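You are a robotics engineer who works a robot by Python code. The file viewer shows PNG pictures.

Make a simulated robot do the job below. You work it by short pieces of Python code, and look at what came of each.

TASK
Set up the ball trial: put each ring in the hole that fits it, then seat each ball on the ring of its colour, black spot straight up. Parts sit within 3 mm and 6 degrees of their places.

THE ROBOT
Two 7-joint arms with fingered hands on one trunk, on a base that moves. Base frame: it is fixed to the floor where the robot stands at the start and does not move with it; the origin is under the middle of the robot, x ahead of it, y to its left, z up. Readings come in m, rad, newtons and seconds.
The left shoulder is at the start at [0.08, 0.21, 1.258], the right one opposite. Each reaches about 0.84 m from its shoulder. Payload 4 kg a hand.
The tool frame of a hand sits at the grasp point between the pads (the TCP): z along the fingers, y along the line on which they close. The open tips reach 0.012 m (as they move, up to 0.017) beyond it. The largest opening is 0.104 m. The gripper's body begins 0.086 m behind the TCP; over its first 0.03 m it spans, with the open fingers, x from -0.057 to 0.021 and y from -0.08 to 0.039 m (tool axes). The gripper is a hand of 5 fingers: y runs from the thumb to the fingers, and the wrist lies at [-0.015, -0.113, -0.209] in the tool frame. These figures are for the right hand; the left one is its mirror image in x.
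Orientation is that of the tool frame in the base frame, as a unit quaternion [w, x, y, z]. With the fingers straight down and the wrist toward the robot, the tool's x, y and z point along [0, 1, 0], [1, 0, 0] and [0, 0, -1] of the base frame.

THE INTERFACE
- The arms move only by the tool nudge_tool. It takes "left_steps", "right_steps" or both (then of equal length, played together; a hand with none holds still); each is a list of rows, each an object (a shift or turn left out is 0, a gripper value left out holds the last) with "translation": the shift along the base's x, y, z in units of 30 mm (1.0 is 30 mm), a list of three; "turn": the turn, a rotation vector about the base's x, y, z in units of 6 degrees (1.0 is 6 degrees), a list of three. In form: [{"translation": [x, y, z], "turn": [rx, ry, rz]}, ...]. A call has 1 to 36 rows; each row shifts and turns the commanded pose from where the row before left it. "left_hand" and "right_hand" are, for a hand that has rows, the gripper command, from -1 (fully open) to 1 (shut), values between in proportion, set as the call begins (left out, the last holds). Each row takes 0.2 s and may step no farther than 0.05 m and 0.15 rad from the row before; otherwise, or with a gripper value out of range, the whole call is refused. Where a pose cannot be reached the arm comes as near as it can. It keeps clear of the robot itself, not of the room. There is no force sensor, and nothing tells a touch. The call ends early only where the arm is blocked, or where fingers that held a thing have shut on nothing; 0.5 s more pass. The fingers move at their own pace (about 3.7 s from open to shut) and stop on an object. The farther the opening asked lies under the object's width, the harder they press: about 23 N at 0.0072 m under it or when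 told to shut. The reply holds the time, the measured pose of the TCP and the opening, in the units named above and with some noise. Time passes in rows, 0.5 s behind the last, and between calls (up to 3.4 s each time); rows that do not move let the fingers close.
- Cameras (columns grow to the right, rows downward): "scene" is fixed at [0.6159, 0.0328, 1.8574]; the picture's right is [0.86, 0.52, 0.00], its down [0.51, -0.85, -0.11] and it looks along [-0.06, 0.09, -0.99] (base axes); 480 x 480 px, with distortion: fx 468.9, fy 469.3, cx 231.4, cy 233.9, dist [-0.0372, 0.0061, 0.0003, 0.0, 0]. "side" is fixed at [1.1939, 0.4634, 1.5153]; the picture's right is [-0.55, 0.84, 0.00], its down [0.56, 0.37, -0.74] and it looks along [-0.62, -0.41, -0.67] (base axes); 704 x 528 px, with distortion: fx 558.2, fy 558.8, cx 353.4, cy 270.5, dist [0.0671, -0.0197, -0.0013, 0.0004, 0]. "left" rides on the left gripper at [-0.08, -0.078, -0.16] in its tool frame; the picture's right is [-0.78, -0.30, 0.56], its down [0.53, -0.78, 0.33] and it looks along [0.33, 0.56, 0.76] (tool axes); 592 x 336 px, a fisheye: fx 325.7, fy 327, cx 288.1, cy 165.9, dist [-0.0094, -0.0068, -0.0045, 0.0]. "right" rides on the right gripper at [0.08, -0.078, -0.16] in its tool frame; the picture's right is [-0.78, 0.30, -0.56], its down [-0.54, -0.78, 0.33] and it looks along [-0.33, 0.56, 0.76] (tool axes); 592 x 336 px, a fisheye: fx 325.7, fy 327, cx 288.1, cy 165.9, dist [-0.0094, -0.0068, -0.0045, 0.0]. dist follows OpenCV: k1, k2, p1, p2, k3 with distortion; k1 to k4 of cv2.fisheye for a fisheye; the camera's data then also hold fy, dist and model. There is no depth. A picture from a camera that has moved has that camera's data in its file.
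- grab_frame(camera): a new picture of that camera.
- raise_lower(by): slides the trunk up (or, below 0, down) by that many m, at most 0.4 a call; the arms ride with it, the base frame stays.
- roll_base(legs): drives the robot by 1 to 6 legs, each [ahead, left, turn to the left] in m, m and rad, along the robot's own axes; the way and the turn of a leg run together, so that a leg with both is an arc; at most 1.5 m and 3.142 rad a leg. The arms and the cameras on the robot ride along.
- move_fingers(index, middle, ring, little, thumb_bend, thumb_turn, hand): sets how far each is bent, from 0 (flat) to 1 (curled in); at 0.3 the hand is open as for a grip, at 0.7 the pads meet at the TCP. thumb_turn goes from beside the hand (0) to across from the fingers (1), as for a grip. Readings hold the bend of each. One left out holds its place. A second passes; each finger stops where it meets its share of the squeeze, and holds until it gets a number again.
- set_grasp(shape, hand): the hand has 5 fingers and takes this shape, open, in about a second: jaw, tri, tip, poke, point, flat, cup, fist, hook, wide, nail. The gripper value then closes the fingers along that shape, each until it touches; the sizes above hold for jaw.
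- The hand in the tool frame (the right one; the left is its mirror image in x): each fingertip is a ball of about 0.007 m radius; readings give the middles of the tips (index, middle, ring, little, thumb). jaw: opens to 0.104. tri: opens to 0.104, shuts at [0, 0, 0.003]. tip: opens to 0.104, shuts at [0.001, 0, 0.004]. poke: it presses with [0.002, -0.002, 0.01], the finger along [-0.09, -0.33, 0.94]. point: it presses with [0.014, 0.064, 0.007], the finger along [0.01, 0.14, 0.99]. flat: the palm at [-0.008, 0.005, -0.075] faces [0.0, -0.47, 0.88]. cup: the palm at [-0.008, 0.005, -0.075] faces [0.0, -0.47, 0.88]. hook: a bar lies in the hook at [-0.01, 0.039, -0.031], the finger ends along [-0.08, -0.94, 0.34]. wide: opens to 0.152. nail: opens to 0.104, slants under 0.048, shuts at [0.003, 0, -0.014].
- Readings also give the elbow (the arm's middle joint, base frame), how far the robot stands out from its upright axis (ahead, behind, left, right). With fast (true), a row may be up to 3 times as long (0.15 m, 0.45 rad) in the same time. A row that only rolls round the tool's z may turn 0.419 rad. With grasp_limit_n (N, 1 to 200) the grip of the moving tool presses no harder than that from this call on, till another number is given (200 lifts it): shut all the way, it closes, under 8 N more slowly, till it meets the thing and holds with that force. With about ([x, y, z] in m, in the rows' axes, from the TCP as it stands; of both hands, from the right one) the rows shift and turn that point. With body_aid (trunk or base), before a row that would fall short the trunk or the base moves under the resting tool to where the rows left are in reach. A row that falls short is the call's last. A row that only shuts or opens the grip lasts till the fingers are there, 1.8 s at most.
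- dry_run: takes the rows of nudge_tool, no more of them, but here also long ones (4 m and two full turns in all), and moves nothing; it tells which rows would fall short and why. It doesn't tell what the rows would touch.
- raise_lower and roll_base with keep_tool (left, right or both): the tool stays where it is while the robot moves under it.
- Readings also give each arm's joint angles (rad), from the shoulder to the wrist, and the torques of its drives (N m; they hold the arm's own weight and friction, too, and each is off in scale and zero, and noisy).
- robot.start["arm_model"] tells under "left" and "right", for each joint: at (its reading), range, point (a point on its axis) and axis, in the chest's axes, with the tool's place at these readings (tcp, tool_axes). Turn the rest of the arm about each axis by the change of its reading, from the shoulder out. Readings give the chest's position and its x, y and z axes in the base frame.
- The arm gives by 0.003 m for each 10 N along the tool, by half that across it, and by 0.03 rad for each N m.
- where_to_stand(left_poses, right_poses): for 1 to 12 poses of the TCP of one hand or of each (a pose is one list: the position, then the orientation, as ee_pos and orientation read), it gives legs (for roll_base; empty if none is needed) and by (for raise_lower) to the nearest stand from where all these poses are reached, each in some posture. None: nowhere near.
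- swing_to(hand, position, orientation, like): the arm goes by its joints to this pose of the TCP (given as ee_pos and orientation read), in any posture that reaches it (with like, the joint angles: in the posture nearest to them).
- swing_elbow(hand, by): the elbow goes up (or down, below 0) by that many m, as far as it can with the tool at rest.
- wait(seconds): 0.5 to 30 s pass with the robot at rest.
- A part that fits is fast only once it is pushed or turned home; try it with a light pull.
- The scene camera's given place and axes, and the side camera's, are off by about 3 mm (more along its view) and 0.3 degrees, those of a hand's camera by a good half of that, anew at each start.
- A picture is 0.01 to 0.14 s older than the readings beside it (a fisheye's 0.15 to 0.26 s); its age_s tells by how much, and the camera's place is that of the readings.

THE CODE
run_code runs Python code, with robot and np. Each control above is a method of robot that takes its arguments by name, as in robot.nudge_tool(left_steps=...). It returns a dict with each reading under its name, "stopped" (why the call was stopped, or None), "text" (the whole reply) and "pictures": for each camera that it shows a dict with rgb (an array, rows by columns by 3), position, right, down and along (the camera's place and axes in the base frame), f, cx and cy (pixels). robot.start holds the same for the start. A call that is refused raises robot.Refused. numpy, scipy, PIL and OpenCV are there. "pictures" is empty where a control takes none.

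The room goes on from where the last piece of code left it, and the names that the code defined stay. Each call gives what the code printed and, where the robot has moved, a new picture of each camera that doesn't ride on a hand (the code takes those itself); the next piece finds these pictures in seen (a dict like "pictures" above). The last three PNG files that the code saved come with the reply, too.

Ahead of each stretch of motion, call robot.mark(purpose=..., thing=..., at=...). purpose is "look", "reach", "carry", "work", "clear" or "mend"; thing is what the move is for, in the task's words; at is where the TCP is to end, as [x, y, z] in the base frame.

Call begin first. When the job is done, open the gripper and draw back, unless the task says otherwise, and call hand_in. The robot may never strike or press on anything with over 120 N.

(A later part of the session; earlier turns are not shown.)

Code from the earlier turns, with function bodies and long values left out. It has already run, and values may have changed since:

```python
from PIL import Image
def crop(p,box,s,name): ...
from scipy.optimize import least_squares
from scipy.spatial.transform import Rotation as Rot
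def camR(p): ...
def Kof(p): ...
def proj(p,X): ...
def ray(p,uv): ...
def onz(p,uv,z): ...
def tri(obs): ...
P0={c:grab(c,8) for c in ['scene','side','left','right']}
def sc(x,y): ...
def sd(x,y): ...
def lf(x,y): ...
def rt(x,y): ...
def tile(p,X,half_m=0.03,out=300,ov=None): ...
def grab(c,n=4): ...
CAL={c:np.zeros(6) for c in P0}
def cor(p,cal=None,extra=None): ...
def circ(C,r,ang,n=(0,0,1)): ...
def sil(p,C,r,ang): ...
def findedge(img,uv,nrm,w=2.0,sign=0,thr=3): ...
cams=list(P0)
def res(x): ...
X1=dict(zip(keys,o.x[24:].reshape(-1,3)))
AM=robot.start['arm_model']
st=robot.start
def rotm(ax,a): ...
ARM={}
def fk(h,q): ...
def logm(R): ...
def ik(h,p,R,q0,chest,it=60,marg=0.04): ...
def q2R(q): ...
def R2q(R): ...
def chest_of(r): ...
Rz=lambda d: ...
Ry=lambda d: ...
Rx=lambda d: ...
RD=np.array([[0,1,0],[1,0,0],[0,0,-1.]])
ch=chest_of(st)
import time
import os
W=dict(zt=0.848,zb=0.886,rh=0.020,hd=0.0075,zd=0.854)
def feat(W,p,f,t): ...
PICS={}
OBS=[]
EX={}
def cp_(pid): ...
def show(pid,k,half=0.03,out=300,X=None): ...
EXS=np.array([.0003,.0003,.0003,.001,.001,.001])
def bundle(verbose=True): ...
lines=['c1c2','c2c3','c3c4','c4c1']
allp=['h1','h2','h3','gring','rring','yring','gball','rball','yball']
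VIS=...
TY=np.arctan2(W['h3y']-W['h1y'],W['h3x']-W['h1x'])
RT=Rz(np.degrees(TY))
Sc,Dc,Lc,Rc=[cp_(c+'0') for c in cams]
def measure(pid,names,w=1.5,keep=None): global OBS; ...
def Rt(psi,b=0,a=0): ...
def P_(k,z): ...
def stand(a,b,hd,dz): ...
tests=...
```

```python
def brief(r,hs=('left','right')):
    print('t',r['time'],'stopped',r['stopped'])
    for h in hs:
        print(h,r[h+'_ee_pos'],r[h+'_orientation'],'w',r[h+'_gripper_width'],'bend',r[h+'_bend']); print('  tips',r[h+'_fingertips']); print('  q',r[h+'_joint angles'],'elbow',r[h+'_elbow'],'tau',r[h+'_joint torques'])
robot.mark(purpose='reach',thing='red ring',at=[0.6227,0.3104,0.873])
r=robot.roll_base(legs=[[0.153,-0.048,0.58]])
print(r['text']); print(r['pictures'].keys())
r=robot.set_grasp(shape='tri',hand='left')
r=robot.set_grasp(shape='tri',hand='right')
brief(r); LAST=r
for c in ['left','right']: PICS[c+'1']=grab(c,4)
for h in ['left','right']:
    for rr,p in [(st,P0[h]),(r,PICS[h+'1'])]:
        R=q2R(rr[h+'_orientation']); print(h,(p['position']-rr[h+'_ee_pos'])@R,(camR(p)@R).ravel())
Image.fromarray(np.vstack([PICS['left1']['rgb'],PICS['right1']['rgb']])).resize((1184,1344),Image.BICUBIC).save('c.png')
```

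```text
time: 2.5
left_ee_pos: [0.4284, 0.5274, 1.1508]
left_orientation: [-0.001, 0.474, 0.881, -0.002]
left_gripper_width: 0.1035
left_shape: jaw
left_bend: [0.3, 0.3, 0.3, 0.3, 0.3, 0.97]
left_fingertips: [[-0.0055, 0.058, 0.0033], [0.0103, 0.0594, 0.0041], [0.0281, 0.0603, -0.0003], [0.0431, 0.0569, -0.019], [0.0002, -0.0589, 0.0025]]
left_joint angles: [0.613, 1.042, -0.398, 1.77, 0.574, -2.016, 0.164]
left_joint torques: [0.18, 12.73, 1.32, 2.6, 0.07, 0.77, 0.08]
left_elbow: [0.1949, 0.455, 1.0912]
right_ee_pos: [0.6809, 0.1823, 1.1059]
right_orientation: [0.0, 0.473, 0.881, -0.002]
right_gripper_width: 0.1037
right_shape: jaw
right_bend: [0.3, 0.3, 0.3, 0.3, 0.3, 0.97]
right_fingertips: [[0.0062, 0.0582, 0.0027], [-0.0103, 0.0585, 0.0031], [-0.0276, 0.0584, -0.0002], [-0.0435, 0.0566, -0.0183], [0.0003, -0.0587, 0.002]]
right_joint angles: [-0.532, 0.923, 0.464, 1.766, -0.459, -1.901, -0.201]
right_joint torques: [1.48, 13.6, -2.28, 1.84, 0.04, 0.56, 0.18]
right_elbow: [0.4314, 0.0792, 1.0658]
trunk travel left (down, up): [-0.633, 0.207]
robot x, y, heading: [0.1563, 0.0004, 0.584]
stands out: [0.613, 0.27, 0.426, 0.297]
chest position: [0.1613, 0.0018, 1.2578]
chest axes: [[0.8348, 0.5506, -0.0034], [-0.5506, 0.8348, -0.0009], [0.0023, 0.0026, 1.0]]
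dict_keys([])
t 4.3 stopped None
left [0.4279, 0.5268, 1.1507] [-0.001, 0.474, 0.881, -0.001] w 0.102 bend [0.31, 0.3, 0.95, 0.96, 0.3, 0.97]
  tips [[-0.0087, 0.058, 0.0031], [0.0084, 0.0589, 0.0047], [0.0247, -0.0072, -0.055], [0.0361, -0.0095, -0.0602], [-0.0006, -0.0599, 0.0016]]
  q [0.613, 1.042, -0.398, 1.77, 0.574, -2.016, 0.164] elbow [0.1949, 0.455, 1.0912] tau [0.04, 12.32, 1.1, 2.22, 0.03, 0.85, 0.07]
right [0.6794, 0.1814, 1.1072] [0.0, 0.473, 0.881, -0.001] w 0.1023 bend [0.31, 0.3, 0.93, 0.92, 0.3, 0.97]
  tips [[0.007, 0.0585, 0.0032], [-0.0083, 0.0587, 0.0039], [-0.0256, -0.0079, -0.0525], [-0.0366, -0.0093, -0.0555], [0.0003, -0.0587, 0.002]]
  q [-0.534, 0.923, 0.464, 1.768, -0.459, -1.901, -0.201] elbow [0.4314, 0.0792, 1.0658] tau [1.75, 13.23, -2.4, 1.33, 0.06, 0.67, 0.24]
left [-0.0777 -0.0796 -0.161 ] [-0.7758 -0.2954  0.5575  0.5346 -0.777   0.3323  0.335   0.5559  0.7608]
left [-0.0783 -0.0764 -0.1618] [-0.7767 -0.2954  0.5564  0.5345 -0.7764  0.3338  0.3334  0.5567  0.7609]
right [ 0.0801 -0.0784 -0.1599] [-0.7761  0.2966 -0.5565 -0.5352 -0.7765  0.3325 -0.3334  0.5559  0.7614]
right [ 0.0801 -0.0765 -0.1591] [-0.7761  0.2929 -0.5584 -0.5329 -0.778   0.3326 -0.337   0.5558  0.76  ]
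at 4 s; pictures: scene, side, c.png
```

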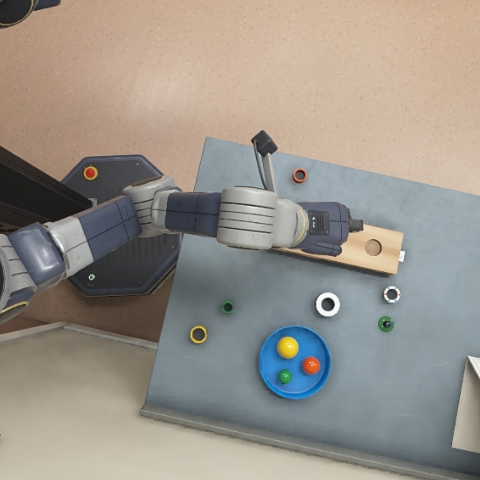

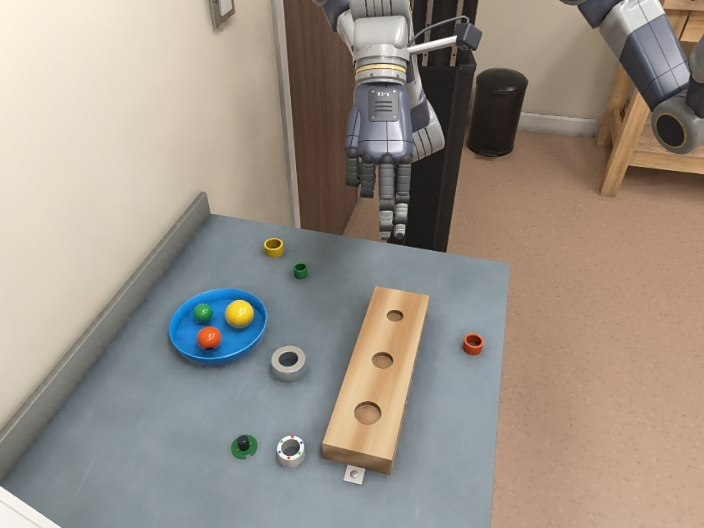

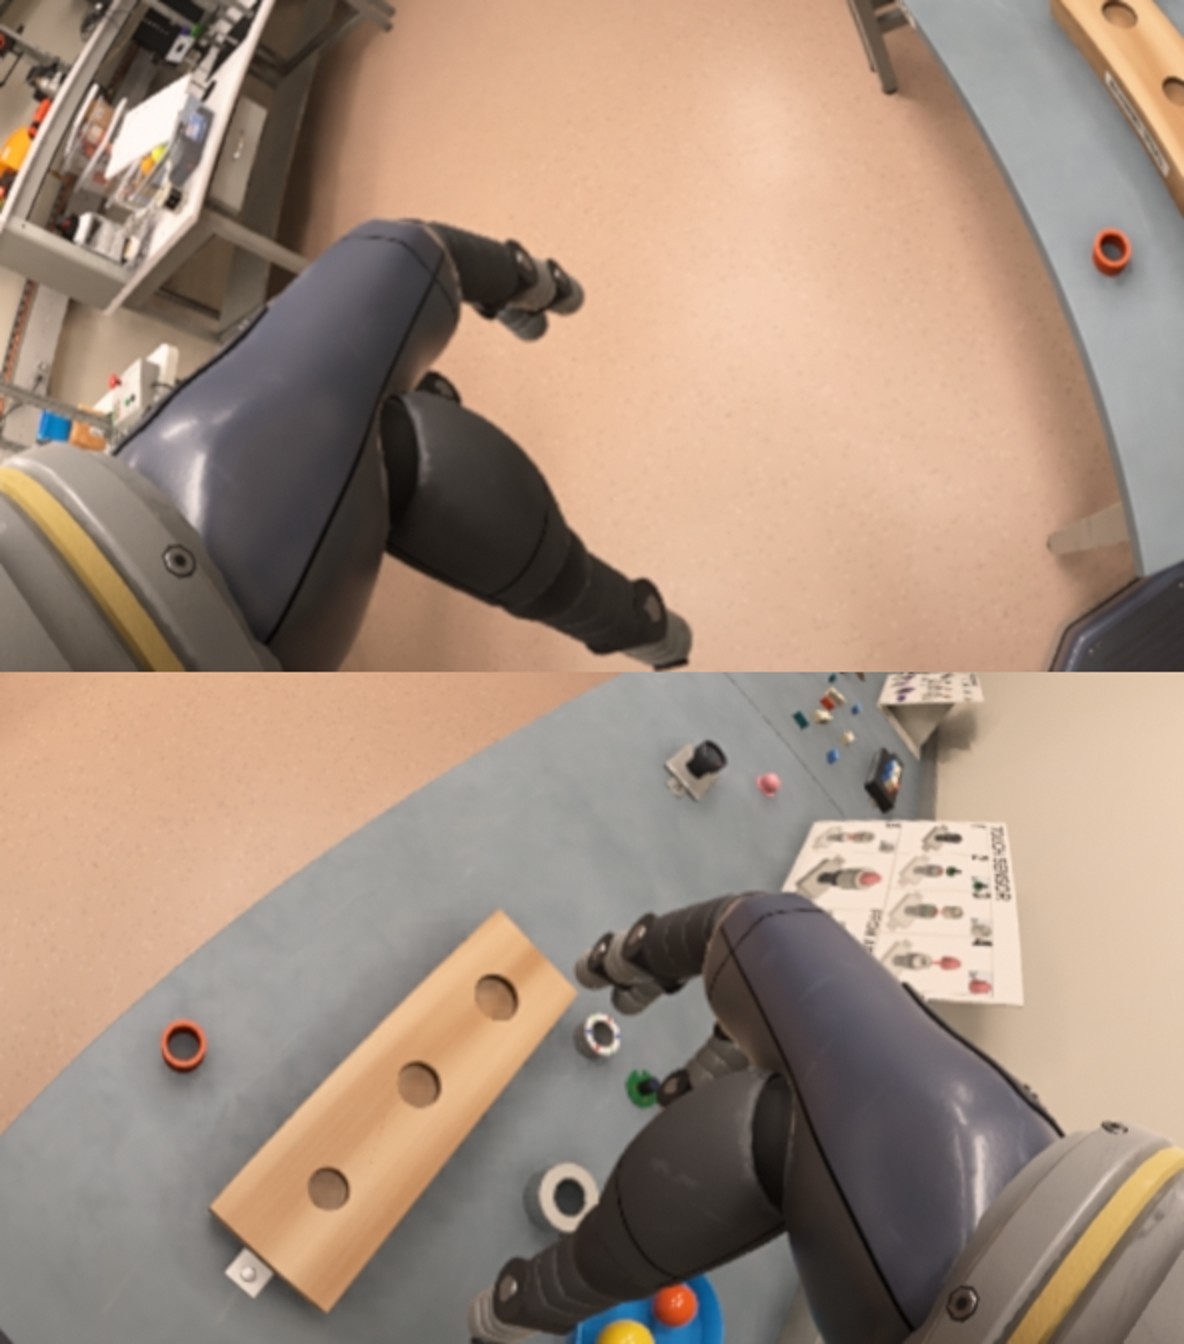

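```python
EXS=np.array([.0008,.0008,.0008,.002,.002,.002])
for w in (3,1.2):
    measure('right1',['h1','h2','h3','rring','c2c3','c3c4'],w); measure('left1',['h3','rring'],w); bundle(w<2)
Image.fromarray(np.vstack([np.hstack([show(c,k,out=250) for k in ['h1','h2','h3','rring']]) for c in ['right1','left1']])).save('a.png')
CT={'right':(np.array([.08,-.078,-.16]),np.array([[-0.7761,0.2952,-0.5572],[-0.5343,-0.777,0.3328],[-0.3347,0.5561,0.7608]]))}
CT['left']=(np.array([-.08,-.078,-.16]),np.array([[-0.7761,-0.2952,0.5572],[0.5343,-0.777,0.3328],[0.3347,0.5561,0.7608]]))
def vcam(h,p,R):
    q=dict(P0[h]); q['position']=np.array(p)+R@CT[h][0]; q['right'],q['down'],q['along']=CT[h][1]@R.T; return q
for psi in (0,10,20,30):
    v=vcam('right',P_('gring',.91),Rt(psi)); print(psi,proj(v,[P_('h1',.89),P_('h2',.89),P_('h3',.89),P_('yball',.876)]).round().tolist())
def pose(r,h): return np.array(r[h+'_ee_pos']),q2R(r[h+'_orientation'])
CMD={h:pose(LAST,h) for h in ['left','right']}
from scipy.spatial.transform import Slerp
from scipy.interpolate import PchipInterpolator
def path(start,wps,v=0.035,w=0.11,n=None,smooth=0.02,ramp=2.0):
    ps=[start[0]]+[np.array(x[0],float) for x in wps]; Rs=[start[1]]+[x[1] for x in wps]
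    P=[];Q=[];ds=0.02
    for i in range(len(wps)):
        rv=logm(Rs[i+1]@Rs[i].T); T=max(np.linalg.norm(ps[i+1]-ps[i])/(wps[i][2] if len(wps[i])>2 else v),np.linalg.norm(rv)/w,0.05)
        for s in np.linspace(0,1,max(2,int(T/ds)),endpoint=False): P.append(ps[i]+s*(ps[i+1]-ps[i])); Q.append(Rot.from_rotvec(rv*s).as_matrix()@Rs[i])
    P.append(ps[-1]);Q.append(Rs[-1]); A=np.c_[np.array(P),np.array(Q).reshape(-1,9)]
    k=max(1,int(ramp/ds)); A=np.r_[np.repeat(A[:1],k-1,0),A,np.repeat(A[-1:],k-1,0)]
    A=np.stack([np.convolve(A[:,j],np.ones(k)/k,'valid') for j in range(12)],1)
    if n is None: n=max(1,int(np.ceil(len(A)*ds-0.2)))
    out=[]
    for i in np.round(np.linspace(0,len(A)-1,n+1)).astype(int)[1:]:
        u,s,vt=np.linalg.svd(A[i,3:].reshape(3,3)); out.append((A[i,:3],u@vt))
    return out
def rows(start,pl):
    o=[];p,R=start
    for p2,R2 in pl:
        o.append({'translation':[float(x) for x in (p2-p)/0.03],'turn':[float(x) for x in logm(R2@R.T)/np.radians(6)]}); p,R=p2,R2
    return o
gv=lambda wd: float(np.clip(1-2*wd/0.104,-1,1))
def check(h,pl):
    q=LAST[h+'_joint angles']; ch=chest_of(LAST); worst=0; el=[]
    for p,R in pl:
        q,n,pts=ik(h,p,R,q,ch); worst=max(worst,n); el.append(pts[3]@RT)
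    el=np.array(el); print(h,len(pl),'rows; ik worst',round(worst,4),'q',np.round(q,2),'elbow min b,z',el[:,1].min().round(3),el[:,2].min().round(3))
    print(robot.dry_run(**{h+'_steps':rows(CMD[h],pl)})['text'].split('\n')[0])
LOG=[]
def go(pls,grip=None,**kw):
    global LAST
    a={h+'_steps':rows(CMD[h],pl) for h,pl in pls.items()}
    for h,g in (grip or {}).items(): a[h+'_hand']=g
    r=robot.nudge_tool(**a,**kw); LAST=r
    for h,pl in pls.items():
        CMD[h]=pl[-1]; p,R=pose(r,h); print(h,'err mm',((p-CMD[h][0])*1000).round(1),'deg',np.degrees(logm(R@CMD[h][1].T)).round(2))
    LOG.append((dict(CMD),{k:v for k,v in r.items() if k!='pictures'}))
    brief(r,list(pls))
    if r['stopped'] or not r['text'].startswith('time'): print(r['text'][:500])
    return r
plL=path(CMD['left'],[(P_('rring',.96),Rt(-20)),(P_('rring',.905),Rt(-20),.025)])
plR=path(CMD['right'],[(P_('gring',.98),Rt(20)),(P_('gring',.91),Rt(20),.025)],n=len(plL))
check('left',plL);check('right',plR)
```

```text
rms 0.3521449419231105
scene [ 0.4889  0.4634 -2.0675  3.6629 -1.6266 -1.0925] [1.7 1.6 1.8 1.7 1.8 1.3]
side [ 1.3675  0.3696 -1.7929  1.6462 -1.7077  2.1782] [1.3 1.5 2.1 1.3 1.3 1.1]
left [ 0.4076 -0.202  -0.8746  0.2302 -0.6279 -0.4562] [0.9 0.9 1.2 1.4 1.5 1.4]
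right [-0.789  -0.7509 -0.1918  0.8129  0.0282 -1.7977] [0.9 0.9 1.2 1.6 1.4 1.4]
zt 850.60±1.77; zb 886.97±1.63; rh 17.87±0.36; hd 8.56±0.31; zd 854.00±20.00; h1x 660.82±1.06; h1y 193.15±0.86; h1r 12.88±0.17; h2x 746.22±1.19; h2y 222.01±0.89; h2r 15.72±0.21; h3x 831.45±1.34; h3y 250.77±0.93; h3r 18.28±0.19; gringx 635.11±1.10; gringy -11.69±1.04; gringr 12.11±0.21; rringx 623.54±1.02; rringy 310.68±0.92; rringr 14.51±0.18; yringx 611.56±1.10; yringy -91.20±1.18; yringr 17.01±0.20; gringi 9.37±0.23; rringi 11.01±0.18; yringi 13.71±0.23; gballx 808.64±1.41; gbally -72.49±1.20; gballz 869.51±1.68; gballr 15.65±0.34; rballx 843.99±1.46; rbally -24.40±1.13; rballz 873.16±1.68; rballr 18.94±0.37; yballx 783.05±1.33; ybally -17.86±1.08; yballz 876.00±1.66; yballr 23.18±0.28; c1x 592.87±1.11; c1y 217.26±0.98; c2x 621.16±1.14; c2y 132.79±0.91; c3x 900.10±1.51; c3y 226.82±0.99; c4x 871.82±1.45; c4y 310.86±1.14
left0 [ 0.13 -0.47  0.14 -0.5   0.14  0.06]
right0 [-0.03 -0.27  0.43  0.42 -0.64 -0.24]
left1 [ 0.08  0.36 -0.25  0.75 -0.81 -0.55]
right1 [-0.39 -0.13 -0.45  0.46  0.67 -1.7 ]
0 [[112.0, -4.0], [175.0, -46.0], [218.0, -69.0], [349.0, 133.0]]
10 [[152.0, -10.0], [217.0, -38.0], [261.0, -53.0], [363.0, 155.0]]
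20 [[191.0, -10.0], [256.0, -25.0], [300.0, -32.0], [375.0, 178.0]]
30 [[228.0, -3.0], [291.0, -7.0], [335.0, -7.0], [384.0, 203.0]]
left 14 rows; ik worst 0.0001 q [ 0.21  0.69 -0.84  1.37  0.48 -1.19  0.05] elbow min b,z 0.267 1.02
every row is in reach
right 14 rows; ik worst 0.0002 q [-0.54 -0.1   0.9   2.12  0.33 -1.46 -0.37] elbow min b,z -0.252 0.959
every row is in reach
at 4 s; pictures: scene, side, a.png
```

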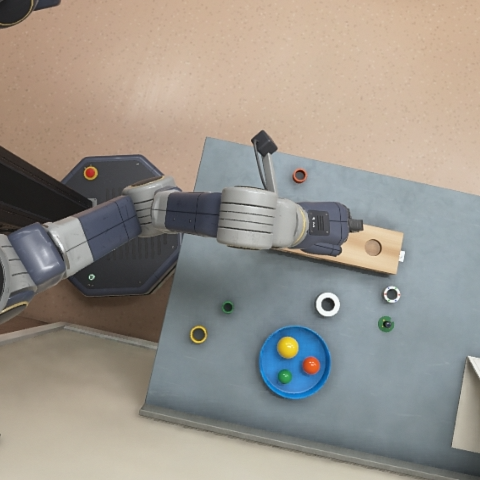

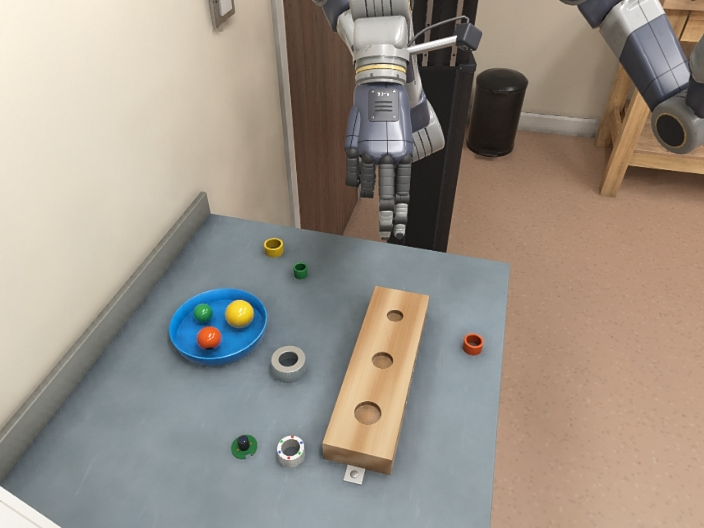

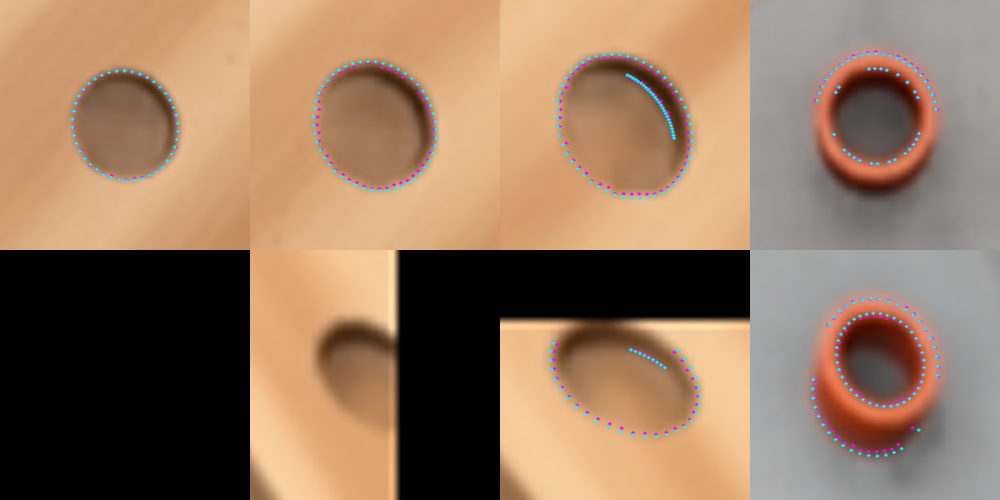

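```python
v=vcam('right',P_('gring',1.02),Rt(20)); print(proj(v,[P_('h1',.89),P_('h2',.91),P_('h3',.89)]).round().tolist())
plR=path(CMD['right'],[(P_('gring',1.02),Rt(20))],n=len(plL))
robot.mark(purpose='reach',thing='red ring',at=[float(x) for x in P_('rring',.874)])
r=go({'left':plL,'right':plR},{'left':gv(0.044),'right':gv(0.040)})
NP=[2]
def snap(cs=('left','right','side','scene'),n=3):
    i=NP[0]; NP[0]+=1
    for c in cs: PICS[c+str(i)]=grab(c,n)
    print('snap',i); return i
def hands(i,name='c.png'): Image.fromarray(np.vstack([PICS['left%d'%i]['rgb'],PICS['right%d'%i]['rgb']])).resize((1184,1344),Image.BICUBIC).save(name)
i=snap(); hands(i)
```

```text
[[157.0, 62.0], [219.0, 27.0], [256.0, 20.0]]
left err mm [ 0.2 -1.9 -1.1] deg [-0.4   0.09  0.  ]
right err mm [ 0.8  0.3 -0.5] deg [-0.05 -0.1   0.12]
t 8.4 stopped None
left [0.6237, 0.3088, 0.9039] [0.002, 0.715, 0.699, -0.003] w 0.0431 bend [0.53, 0.53, 0.95, 0.96, 0.53, 1.0]
  tips [[-0.0087, 0.0295, 0.0036], [0.0091, 0.029, 0.0039], [0.0247, -0.0072, -0.055], [0.0374, -0.0079, -0.0624], [-0.0013, -0.0299, 0.0029]]
  q [0.218, 0.695, -0.864, 1.382, 0.494, -1.19, 0.065] elbow [0.2238, 0.3575, 1.0216] tau [0.26, 11.1, 1.94, 5.22, 0.11, 0.79, 0.04]
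right [0.6359, -0.0114, 1.0195] [0.001, 0.432, 0.902, 0.0] w 0.0398 bend [0.55, 0.54, 0.95, 0.96, 0.55, 1.0]
  tips [[0.0089, 0.0261, 0.0035], [-0.0075, 0.0269, 0.0034], [-0.0248, -0.0069, -0.0549], [-0.0368, -0.0081, -0.0621], [0.0002, -0.0282, 0.0034]]
  q [-0.578, 0.632, 1.166, 2.269, -0.164, -2.014, -0.864] elbow [0.3923, 0.0332, 1.0133] tau [1.51, 8.1, -2.72, 1.48, 0.36, 0.28, 0.19]
snap 2
at 8 s; pictures: scene, side, c.png
```

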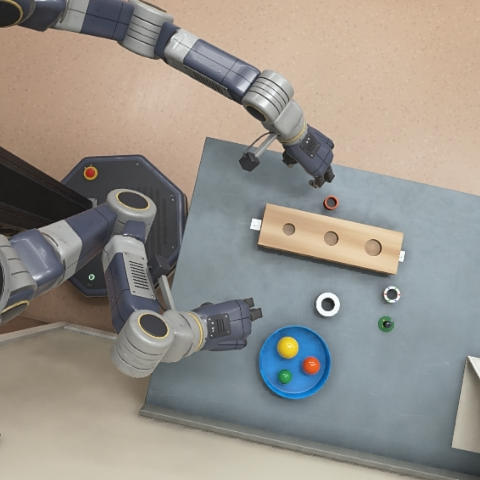

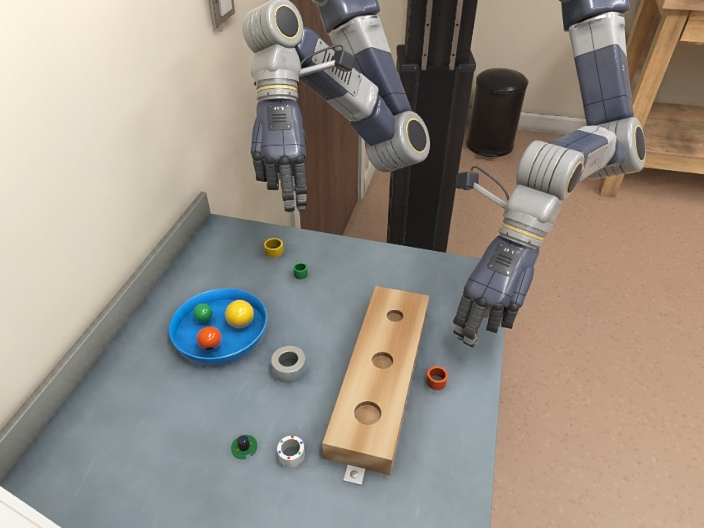

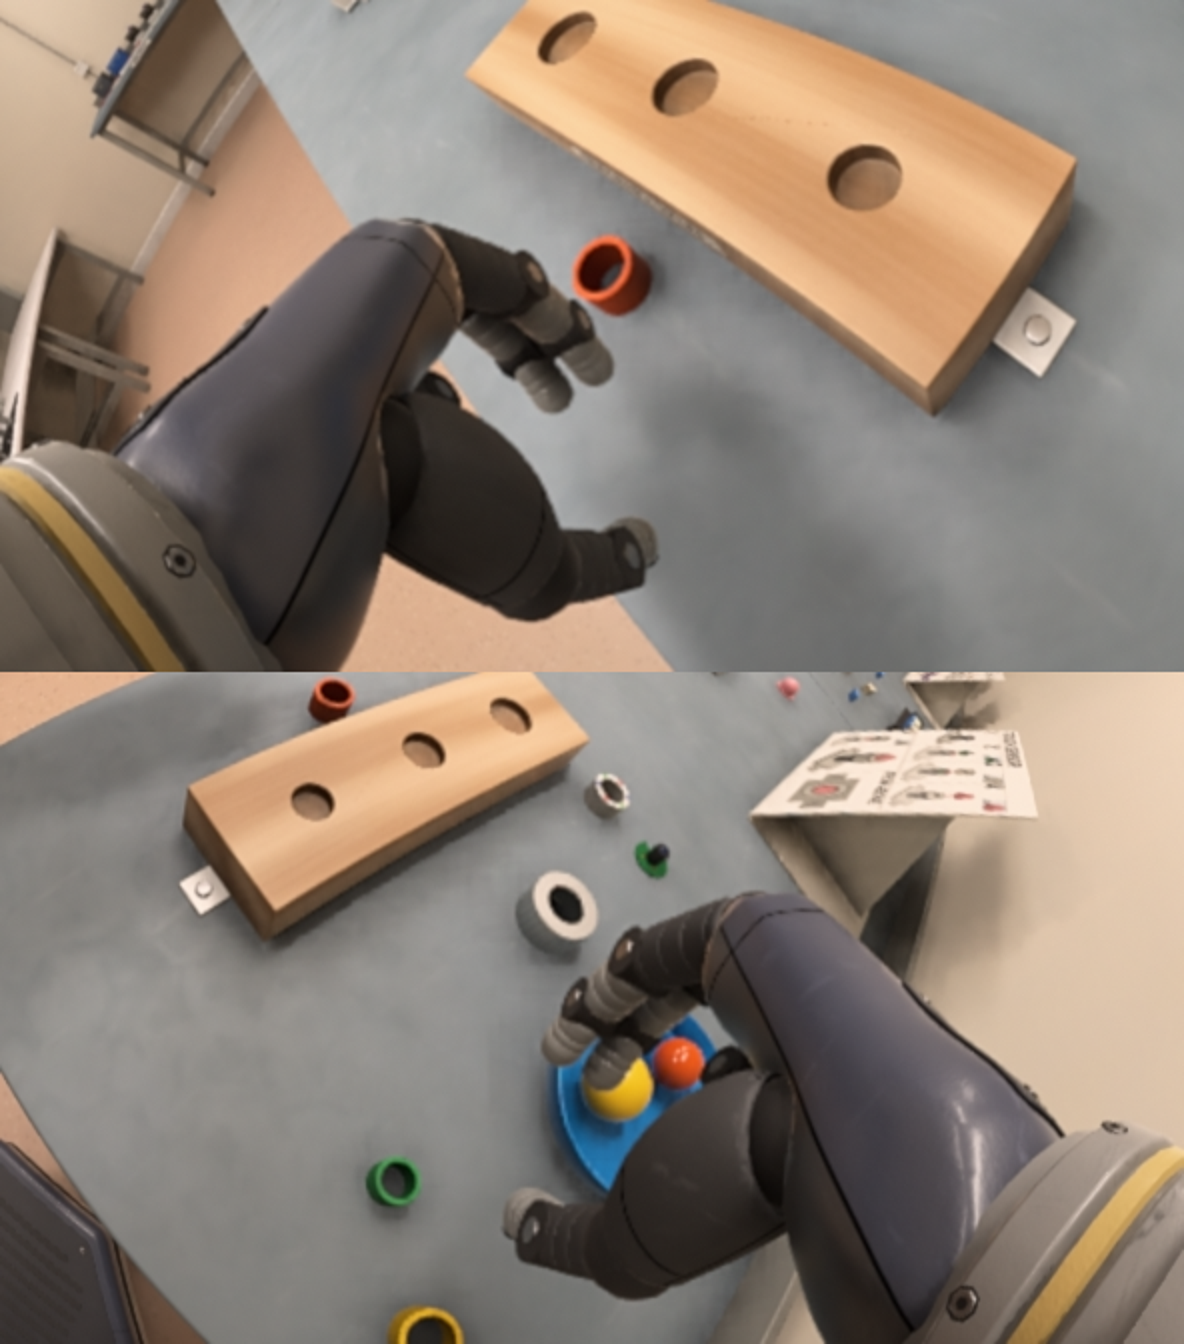

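```python
Xn,e=tri([(cp_('scene2'),(331,202.5)),(cp_('side2'),(437,374)),(cp_('left2'),lf(604,268))]); print(Xn,e,Xn@RT)
W.update(Rringx=Xn[0],Rringy=Xn[1],Rringr=W['rringr'],Rringi=W['rringi'])
for w in (2.5,1.2):
    measure('left2',['h1','h2','h3','Rring','c2c3','c3c4'],w); measure('right2',['h1','h2','h3','gring','c4c1'],w); measure('side2',['Rring'],1.2); measure('scene2',['Rring'],1.2); bundle(w<2)
Image.fromarray(np.vstack([np.hstack([show(c,k,out=300) for k in ['h1','h2','h3',kk]]) for c,kk in [('left2','Rring'),('right2','gring')]])).save('a.png')
df=np.abs(PICS['side2']['rgbf']-PICS['side0']['rgbf']).sum(2); Image.fromarray(np.clip(df*2,0,255).astype(np.uint8)).save('b.png')
print(P_('c1',0)@RT,P_('Rring',0)@RT)
```

```text
[0.7107 0.293  0.8661] [[-0.5, -0.3], [-0.5, 0.4], [-0.9, -0.4]] [0.7671 0.0496 0.8661]
rms 0.36388373013441705
scene [ 0.4989  0.6665 -2.4258  4.0259 -1.4944 -1.2422] [1.7 1.6 1.7 1.7 1.7 1.3]
side [ 1.4412  0.4508 -2.1508  2.5023 -1.0541  1.5644] [1.2 1.4 1.9 1.1 1.2 1.1]
left [ 0.4291 -0.6167 -0.7092  0.8489 -0.5084 -1.1276] [0.8 0.8 1.2 1.3 1.3 1.3]
right [-0.6261 -0.7341  0.8712  1.0824  0.1381 -1.9134] [0.8 0.8 1.1 1.4 1.3 1.3]
zt 849.26±1.47; zb 885.85±1.37; rh 17.89±0.27; hd 8.37±0.18; zd 854.00±20.00; h1x 661.20±0.93; h1y 192.85±0.77; h1r 12.43±0.11; h2x 746.63±1.04; h2y 221.71±0.81; h2r 15.68±0.16; h3x 831.92±1.16; h3y 250.49±0.85; h3r 18.30±0.16; gringx 635.31±0.97; gringy -12.40±0.87; gringr 12.15±0.15; rringx 623.85±0.92; rringy 310.52±0.84; rringr 14.53±0.18; yringx 611.74±0.98; yringy -92.02±0.98; yringr 17.05±0.19; gringi 9.61±0.18; rringi 11.02±0.18; yringi 13.74±0.23; gballx 809.08±1.22; gbally -73.31±1.00; gballz 868.29±1.42; gballr 15.74±0.34; rballx 844.48±1.26; rbally -25.16±0.96; rballz 871.98±1.42; rballr 18.93±0.36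; yballx 783.45±1.15; ybally -18.58±0.91; yballz 874.78±1.40; yballr 23.22±0.28; c1x 593.13±1.01; c1y 216.92±0.85; c2x 621.41±1.03; c2y 132.46±0.81; c3x 900.65±1.30; c3y 226.60±0.90; c4x 872.38±1.26; c4y 310.77±1.02; Rringx 711.37±1.00; Rringy 293.57±0.85; Rringr 14.83±0.17; Rringi 11.50±0.22
left0 [ 0.48 -0.38  0.23 -0.59 -0.27  0.17]
right0 [ 0.24  0.15  0.03  0.81 -0.31 -0.33]
left1 [ 0.    0.52 -0.3   0.64 -0.91 -0.86]
right1 [-0.48  0.04 -0.67  0.76  1.03 -1.43]
left2 [-0.26 -0.47 -0.03  0.86  0.64 -0.53]
right2 [-0.09 -0.58  0.76 -0.4  -0.57 -0.31]
[0.6314 0.0153 0.    ] [0.7679 0.05   0.    ]
at 8 s; pictures: a.png, b.png
```

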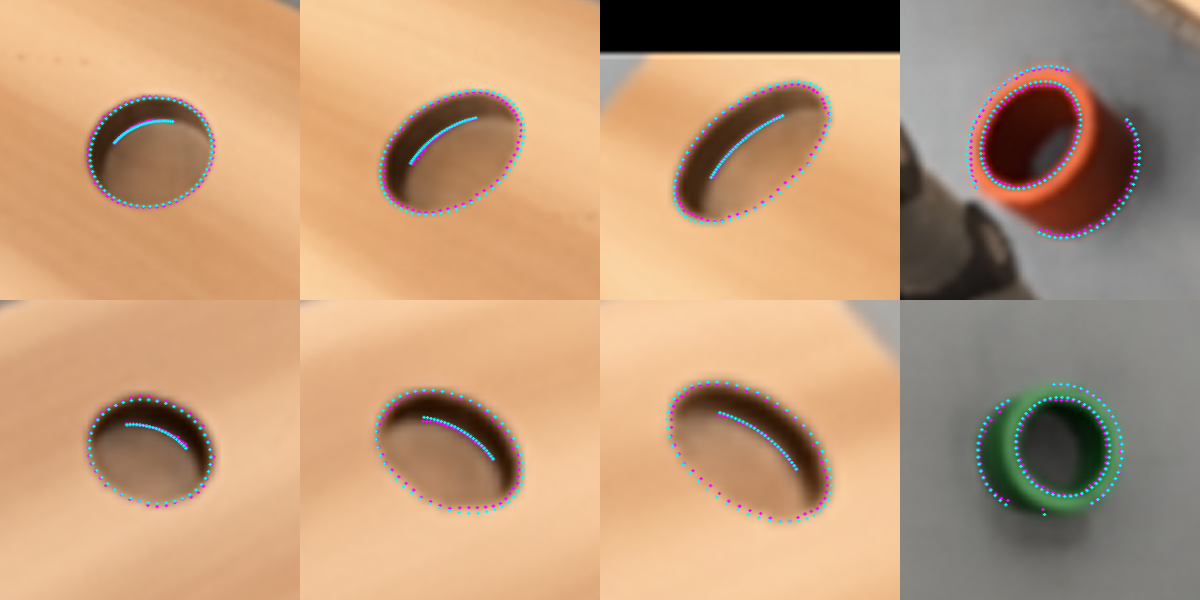

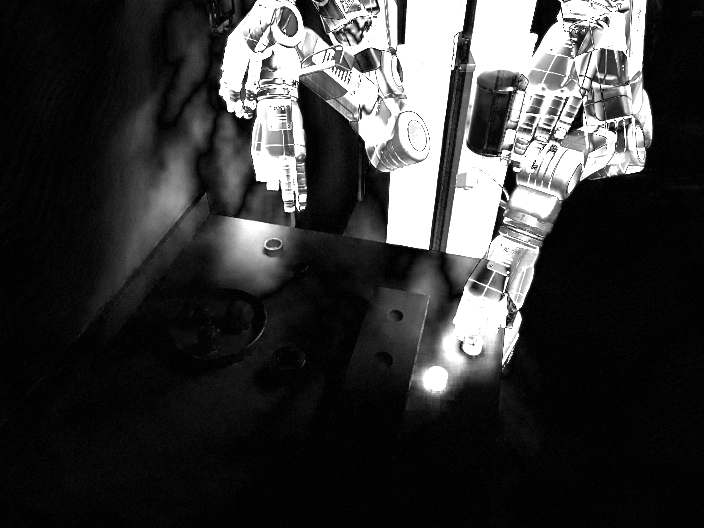

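```python
def rob(e,s=0.4,sm=0.25):
    m=e.mean()
    for i in range(3):
        w=1/np.sqrt(1+((e-m)/s)**2); m=(w*e).sum()/w.sum()
    return np.r_[np.arcsinh((e-m)/s),m/sm]
def bundle(verbose=True):
    wk=list(W); hp=[i for i in PICS if PICS[i]['cam'] in('left','right') and any(o['pid']==i for o in OBS)]
    W0=np.array([W[k] for k in wk])
    x0=np.r_[np.concatenate([CAL[c] for c in cams]),W0,np.concatenate([EX.get(i,np.zeros(6)) for i in hp])]
    def un(x): return {c:x[6*i:6*i+6] for i,c in enumerate(cams)},dict(zip(wk,x[24:24+len(wk)])),dict(zip(hp,x[24+len(wk):].reshape(-1,6)))
    sig=np.r_[np.concatenate([(1 if c in('scene','side') else .55)*np.array([.002,.002,.004,.0035,.0035,.0035]) for c in cams]),np.full(len(wk),.02),np.tile(EXS,len(hp))]
    mu=np.r_[np.zeros(24),W0,np.zeros(6*len(hp))]
    class Tr(dict):
        def __getitem__(s,k): s.u.add(k); return dict.__getitem__(s,k)
    def ro(o,x):
        cal,w,ex=un(x); p=cor(PICS[o['pid']],cal,ex.get(o['pid'])); return rob(((proj(p,feat(w,p,o['f'],o['t']))-o['uv'])*o['n']).sum(1))
    dep=[]
    for o in OBS:
        t=Tr(W); t.u=set(); feat(t,PICS[o['pid']],o['f'],o['t']); ci=cams.index(PICS[o['pid']]['cam'])
        dep.append(list(range(6*ci,6*ci+6))+[24+wk.index(k) for k in t.u])
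    x=x0.copy()
    for it in range(5):
        H=np.diag(1/sig**2); g=(x-mu)/sig**2; al=[]
        for o,d in zip(OBS,dep):
            r0=ro(o,x); J=[]
            lin=lambda r: np.r_[np.sinh(r[:-1]),r[-1]]
            l0=lin(r0); wt=np.r_[1/(1+l0[:-1]**2)**.35,1]
            for j in d:
                x2=x.copy(); x2[j]+=1e-6; J.append((lin(ro(o,x2))-l0)/1e-6*wt)
            d2=list(d)
            if o['pid'] in hp:
                b=24+len(wk)+6*hp.index(o['pid']); d2+=list(range(b,b+6)); J+=J[:6]
            J=np.array(J); H[np.ix_(d2,d2)]+=J@J.T; g[d2]+=J@(l0*wt); al.append(r0)
        x=x-np.linalg.solve(H,g)
    cal,w,ex=un(x); CAL.update({c:v.copy() for c,v in cal.items()}); W.update({k:float(v) for k,v in w.items()}); EX.update({i:v.copy() for i,v in ex.items()})
    sd_=np.sqrt(np.diag(np.linalg.inv(H)))
    if verbose:
        print('rms',np.std(np.concatenate(al)))
        for i,c in enumerate(cams): print(c,CAL[c]*1000,np.round(sd_[6*i:6*i+6]*1000,1))
        print('; '.join(f'{k} {W[k]*1000:.2f}' for k,s in zip(wk,sd_[24:]) if k[0]!='c'))
        for i in hp[-4:]: print(i,np.round(EX[i]*1000,2))
bundle()
pl=path(CMD['left'],[(P_('Rring',.898),Rt(-5))],v=.03); check('left',pl)
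robot.mark(purpose='reach',thing='red ring',at=[float(x) for x in P_('Rring',.867)])
r=go({'left':pl})
i=snap(); hands(i)
```

```text
rms 0.3967714628101752
scene [ 0.5382  0.5235 -2.3519  4.3011 -1.4023 -1.1626] [1.6 1.6 1.7 1.6 1.7 1.3]
side [ 1.3726  0.5366 -2.0606  2.4829 -0.9746  1.7898] [1.2 1.3 1.8 1.  1.1 1. ]
left [ 0.4384 -0.7301 -0.7806  1.1814 -0.5991 -1.2345] [0.8 0.8 1.2 1.3 1.3 1.3]
right [-0.6621 -0.7166  0.8534  1.2216 -0.0767 -1.7599] [0.8 0.8 1.1 1.4 1.3 1.3]
zt 849.45; zb 885.76; rh 17.55; hd 8.13; zd 854.00; h1x 661.22; h1y 192.71; h1r 12.67; h2x 746.61; h2y 221.59; h2r 14.99; h3x 831.94; h3y 250.40; h3r 17.72; gringx 635.39; gringy -12.55; gringr 12.07; rringx 623.86; rringy 310.40; rringr 14.53; yringx 611.78; yringy -92.19; yringr 17.21; gringi 9.21; rringi 10.86; yringi 13.37; gballx 809.02; gbally -73.40; gballz 868.42; gballr 14.47; rballx 844.51; rbally -25.24; rballz 872.05; rballr 17.46; yballx 783.57; ybally -18.68; yballz 874.70; yballr 22.16; Rringx 711.37; Rringy 293.48; Rringr 14.41; Rringi 11.05
left1 [-0.1   0.57 -0.39  0.83 -0.95 -0.71]
right1 [-0.47  0.02 -0.55  0.84  1.24 -1.23]
left2 [-0.17 -0.52 -0.08  1.04  0.7  -0.86]
right2 [-0.1  -0.59  0.78 -0.25 -0.64 -0.24]
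left 5 rows; ik worst 0.0001 q [-0.1   0.91 -0.8   0.94  0.34 -1.06  0.44] elbow min b,z 0.22 1.026
every row is in reach
left err mm [ 0.9 -1.6  1.1] deg [-0.34  0.12  0.11]
t 9.9 stopped None
left [0.7123, 0.2919, 0.8991] [0.001, 0.617, 0.787, -0.003] w 0.0431 bend [0.53, 0.53, 0.95, 0.96, 0.53, 1.0]
  tips [[-0.0087, 0.0295, 0.0036], [0.0091, 0.029, 0.0039], [0.0247, -0.0072, -0.055], [0.0374, -0.0079, -0.0624], [-0.0013, -0.0299, 0.0029]]
  q [-0.112, 0.911, -0.787, 0.958, 0.339, -1.08, 0.445] elbow [0.3065, 0.3352, 1.0641] tau [-0.09, 14.74, 1.71, 5.19, -0.19, 0.86, 0.08]
snap 3
at 10 s; pictures: scene, side, c.png
```

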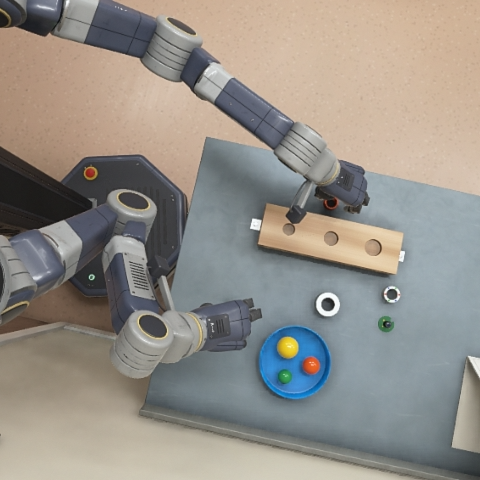

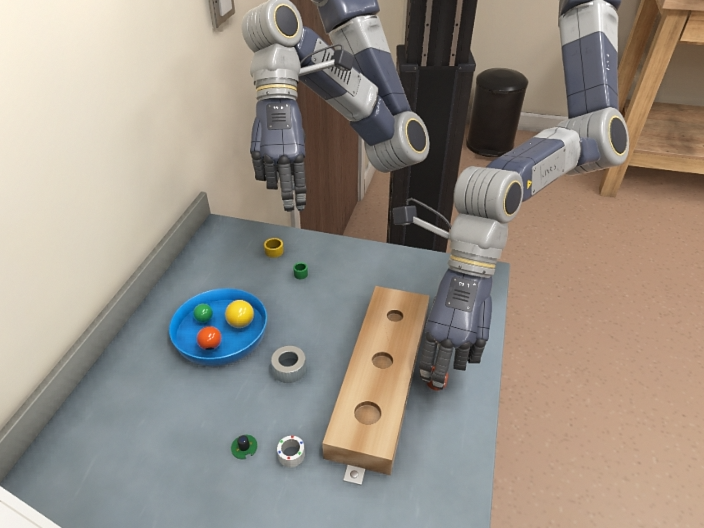

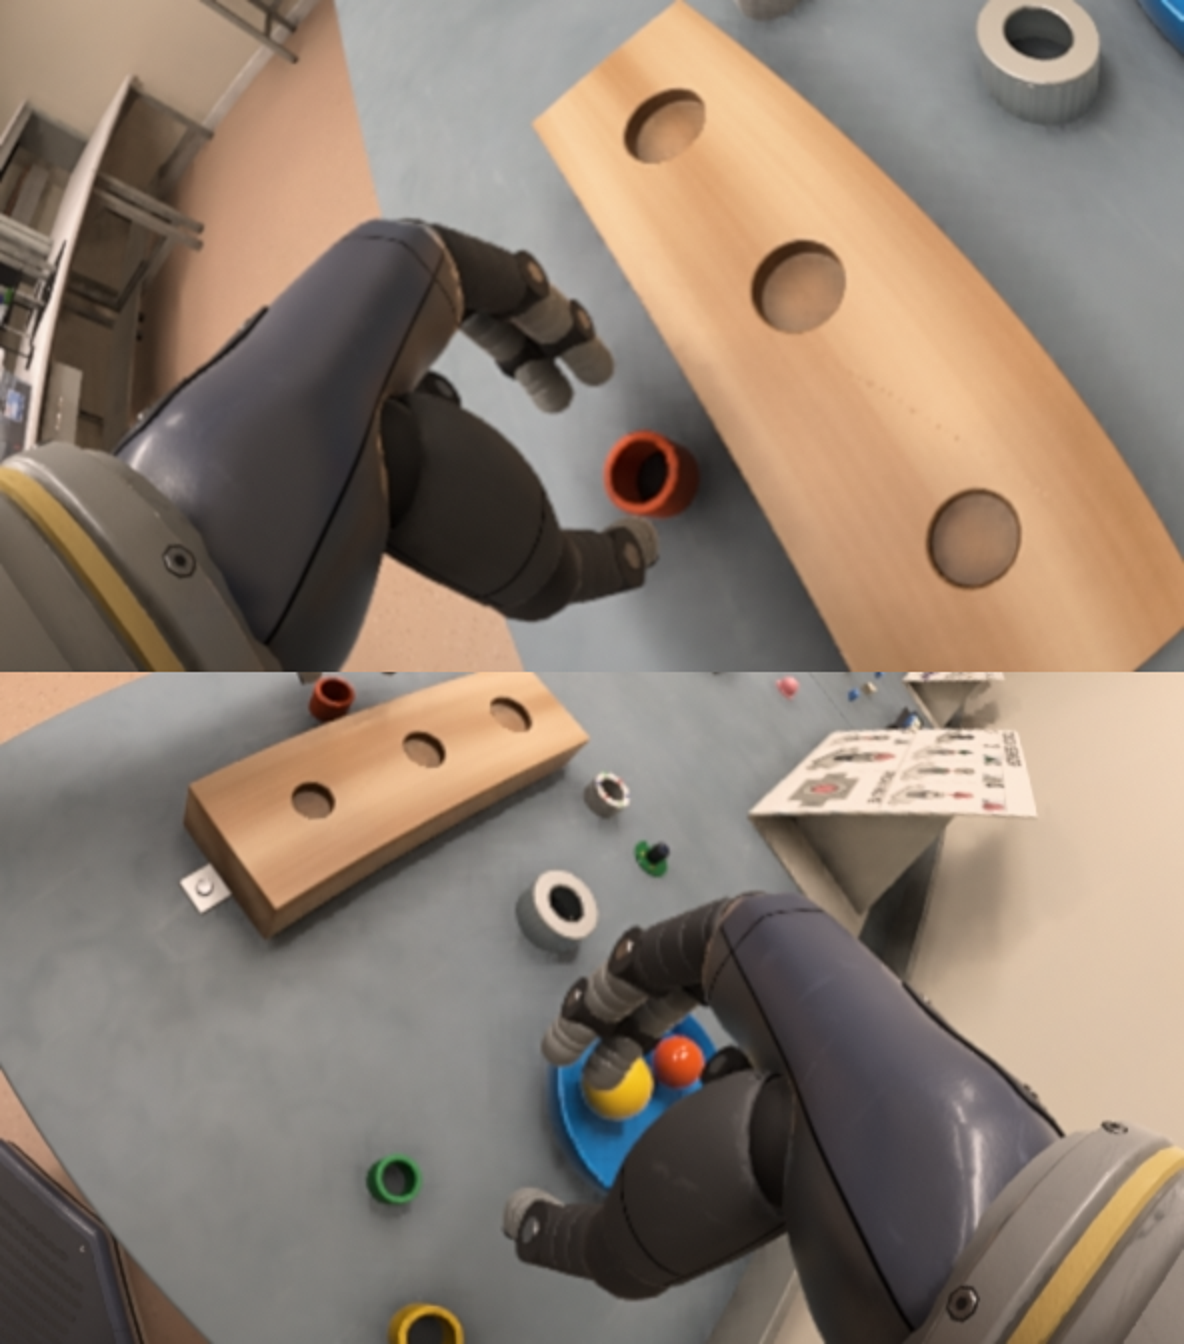

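```python
i=snap()
print(PICS['left3']['position'],PICS['left4']['position'],np.abs(PICS['left3']['rgbf']-PICS['left4']['rgbf']).mean())
for w in (3,1.2):
    measure('left4',['h1','h2','h3','Rring','c2c3','c3c4'],w); bundle(w<2)
def tcp_from_cam(pid):
    h=PICS[pid]['cam']; p=cor(PICS[pid],{h:np.zeros(6)},EX.get(pid)); u,s,vt=np.linalg.svd(CT[h][1]); R=camR(p).T@(u@vt); return p['position']-R@CT[h][0],R
p,R=tcp_from_cam('left4'); print('tcp',p,'cmd',CMD['left'][0],np.degrees(logm(R@CMD['left'][1].T)))
def tipov(pid,h,p,R):
    c=cp_(pid); return [(proj(c,sil(c,p+R@np.array(t),.007,np.linspace(0,6.28,24))),(255,255,0)) for t in np.array(LAST[h+'_fingertips'])[[0,1,4]]]
Image.fromarray(np.hstack([tile(cp_('left4'),p,.045,600,tipov('left4','left',p,R)),tile(cp_('side4'),p,.045,600,tipov('side4','left',p,R))])).save('b.png')
Image.fromarray(np.hstack([show('left4',k,out=350,half=.025) for k in ['h1','h2','h3','Rring']])).save('a.png')
```

```text
snap 4
[0.6582 0.1982 1.0617] [0.6582 0.1982 1.0617] 2.8629846364221363
rms 0.4192475505469089
scene [ 0.4804  0.3705 -2.6579  4.3618 -1.9195 -0.8079] [1.6 1.6 1.6 1.6 1.7 1.2]
side [ 1.807   0.8363 -2.6174  2.2856 -0.5617  1.9173] [1.2 1.3 1.7 0.9 1.1 1. ]
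left [ 0.6065 -0.5258 -0.8509  1.1343 -0.2049 -1.8827] [0.8 0.8 1.1 1.2 1.2 1.2]
right [-0.5532 -0.9441  0.785   0.696  -0.1858 -1.6114] [0.8 0.8 1.1 1.3 1.3 1.3]
zt 849.73; zb 886.08; rh 17.53; hd 8.05; zd 854.00; h1x 661.48; h1y 193.00; h1r 12.56; h2x 746.95; h2y 221.93; h2r 14.92; h3x 832.31; h3y 250.86; h3r 17.63; gringx 635.77; gringy -12.26; gringr 12.07; rringx 624.14; rringy 310.72; rringr 14.52; yringx 612.20; yringy -91.91; yringr 17.21; gringi 9.21; rringi 10.86; yringi 13.37; gballx 809.46; gbally -73.04; gballz 868.72; gballr 14.47; rballx 844.94; rbally -24.86; rballz 872.35; rballr 17.46; yballx 783.99; ybally -18.32; yballz 874.99; yballr 22.17; Rringx 711.86; Rringy 293.85; Rringr 14.34; Rringi 11.01
right1 [-0.4   0.03 -0.62  0.5   1.24 -1.13]
left2 [-0.4  -1.08 -0.01  1.59  2.26 -0.56]
right2 [-0.04 -0.63  0.84 -0.35 -0.88 -0.17]
left4 [ 0.81  1.15  0.07 -0.37 -1.83 -3.36]
tcp [0.7133 0.2934 0.9001] cmd [0.7114 0.2935 0.898 ] [-0.2351  0.326  -0.1193]
at 10 s; pictures: b.png, a.png
```

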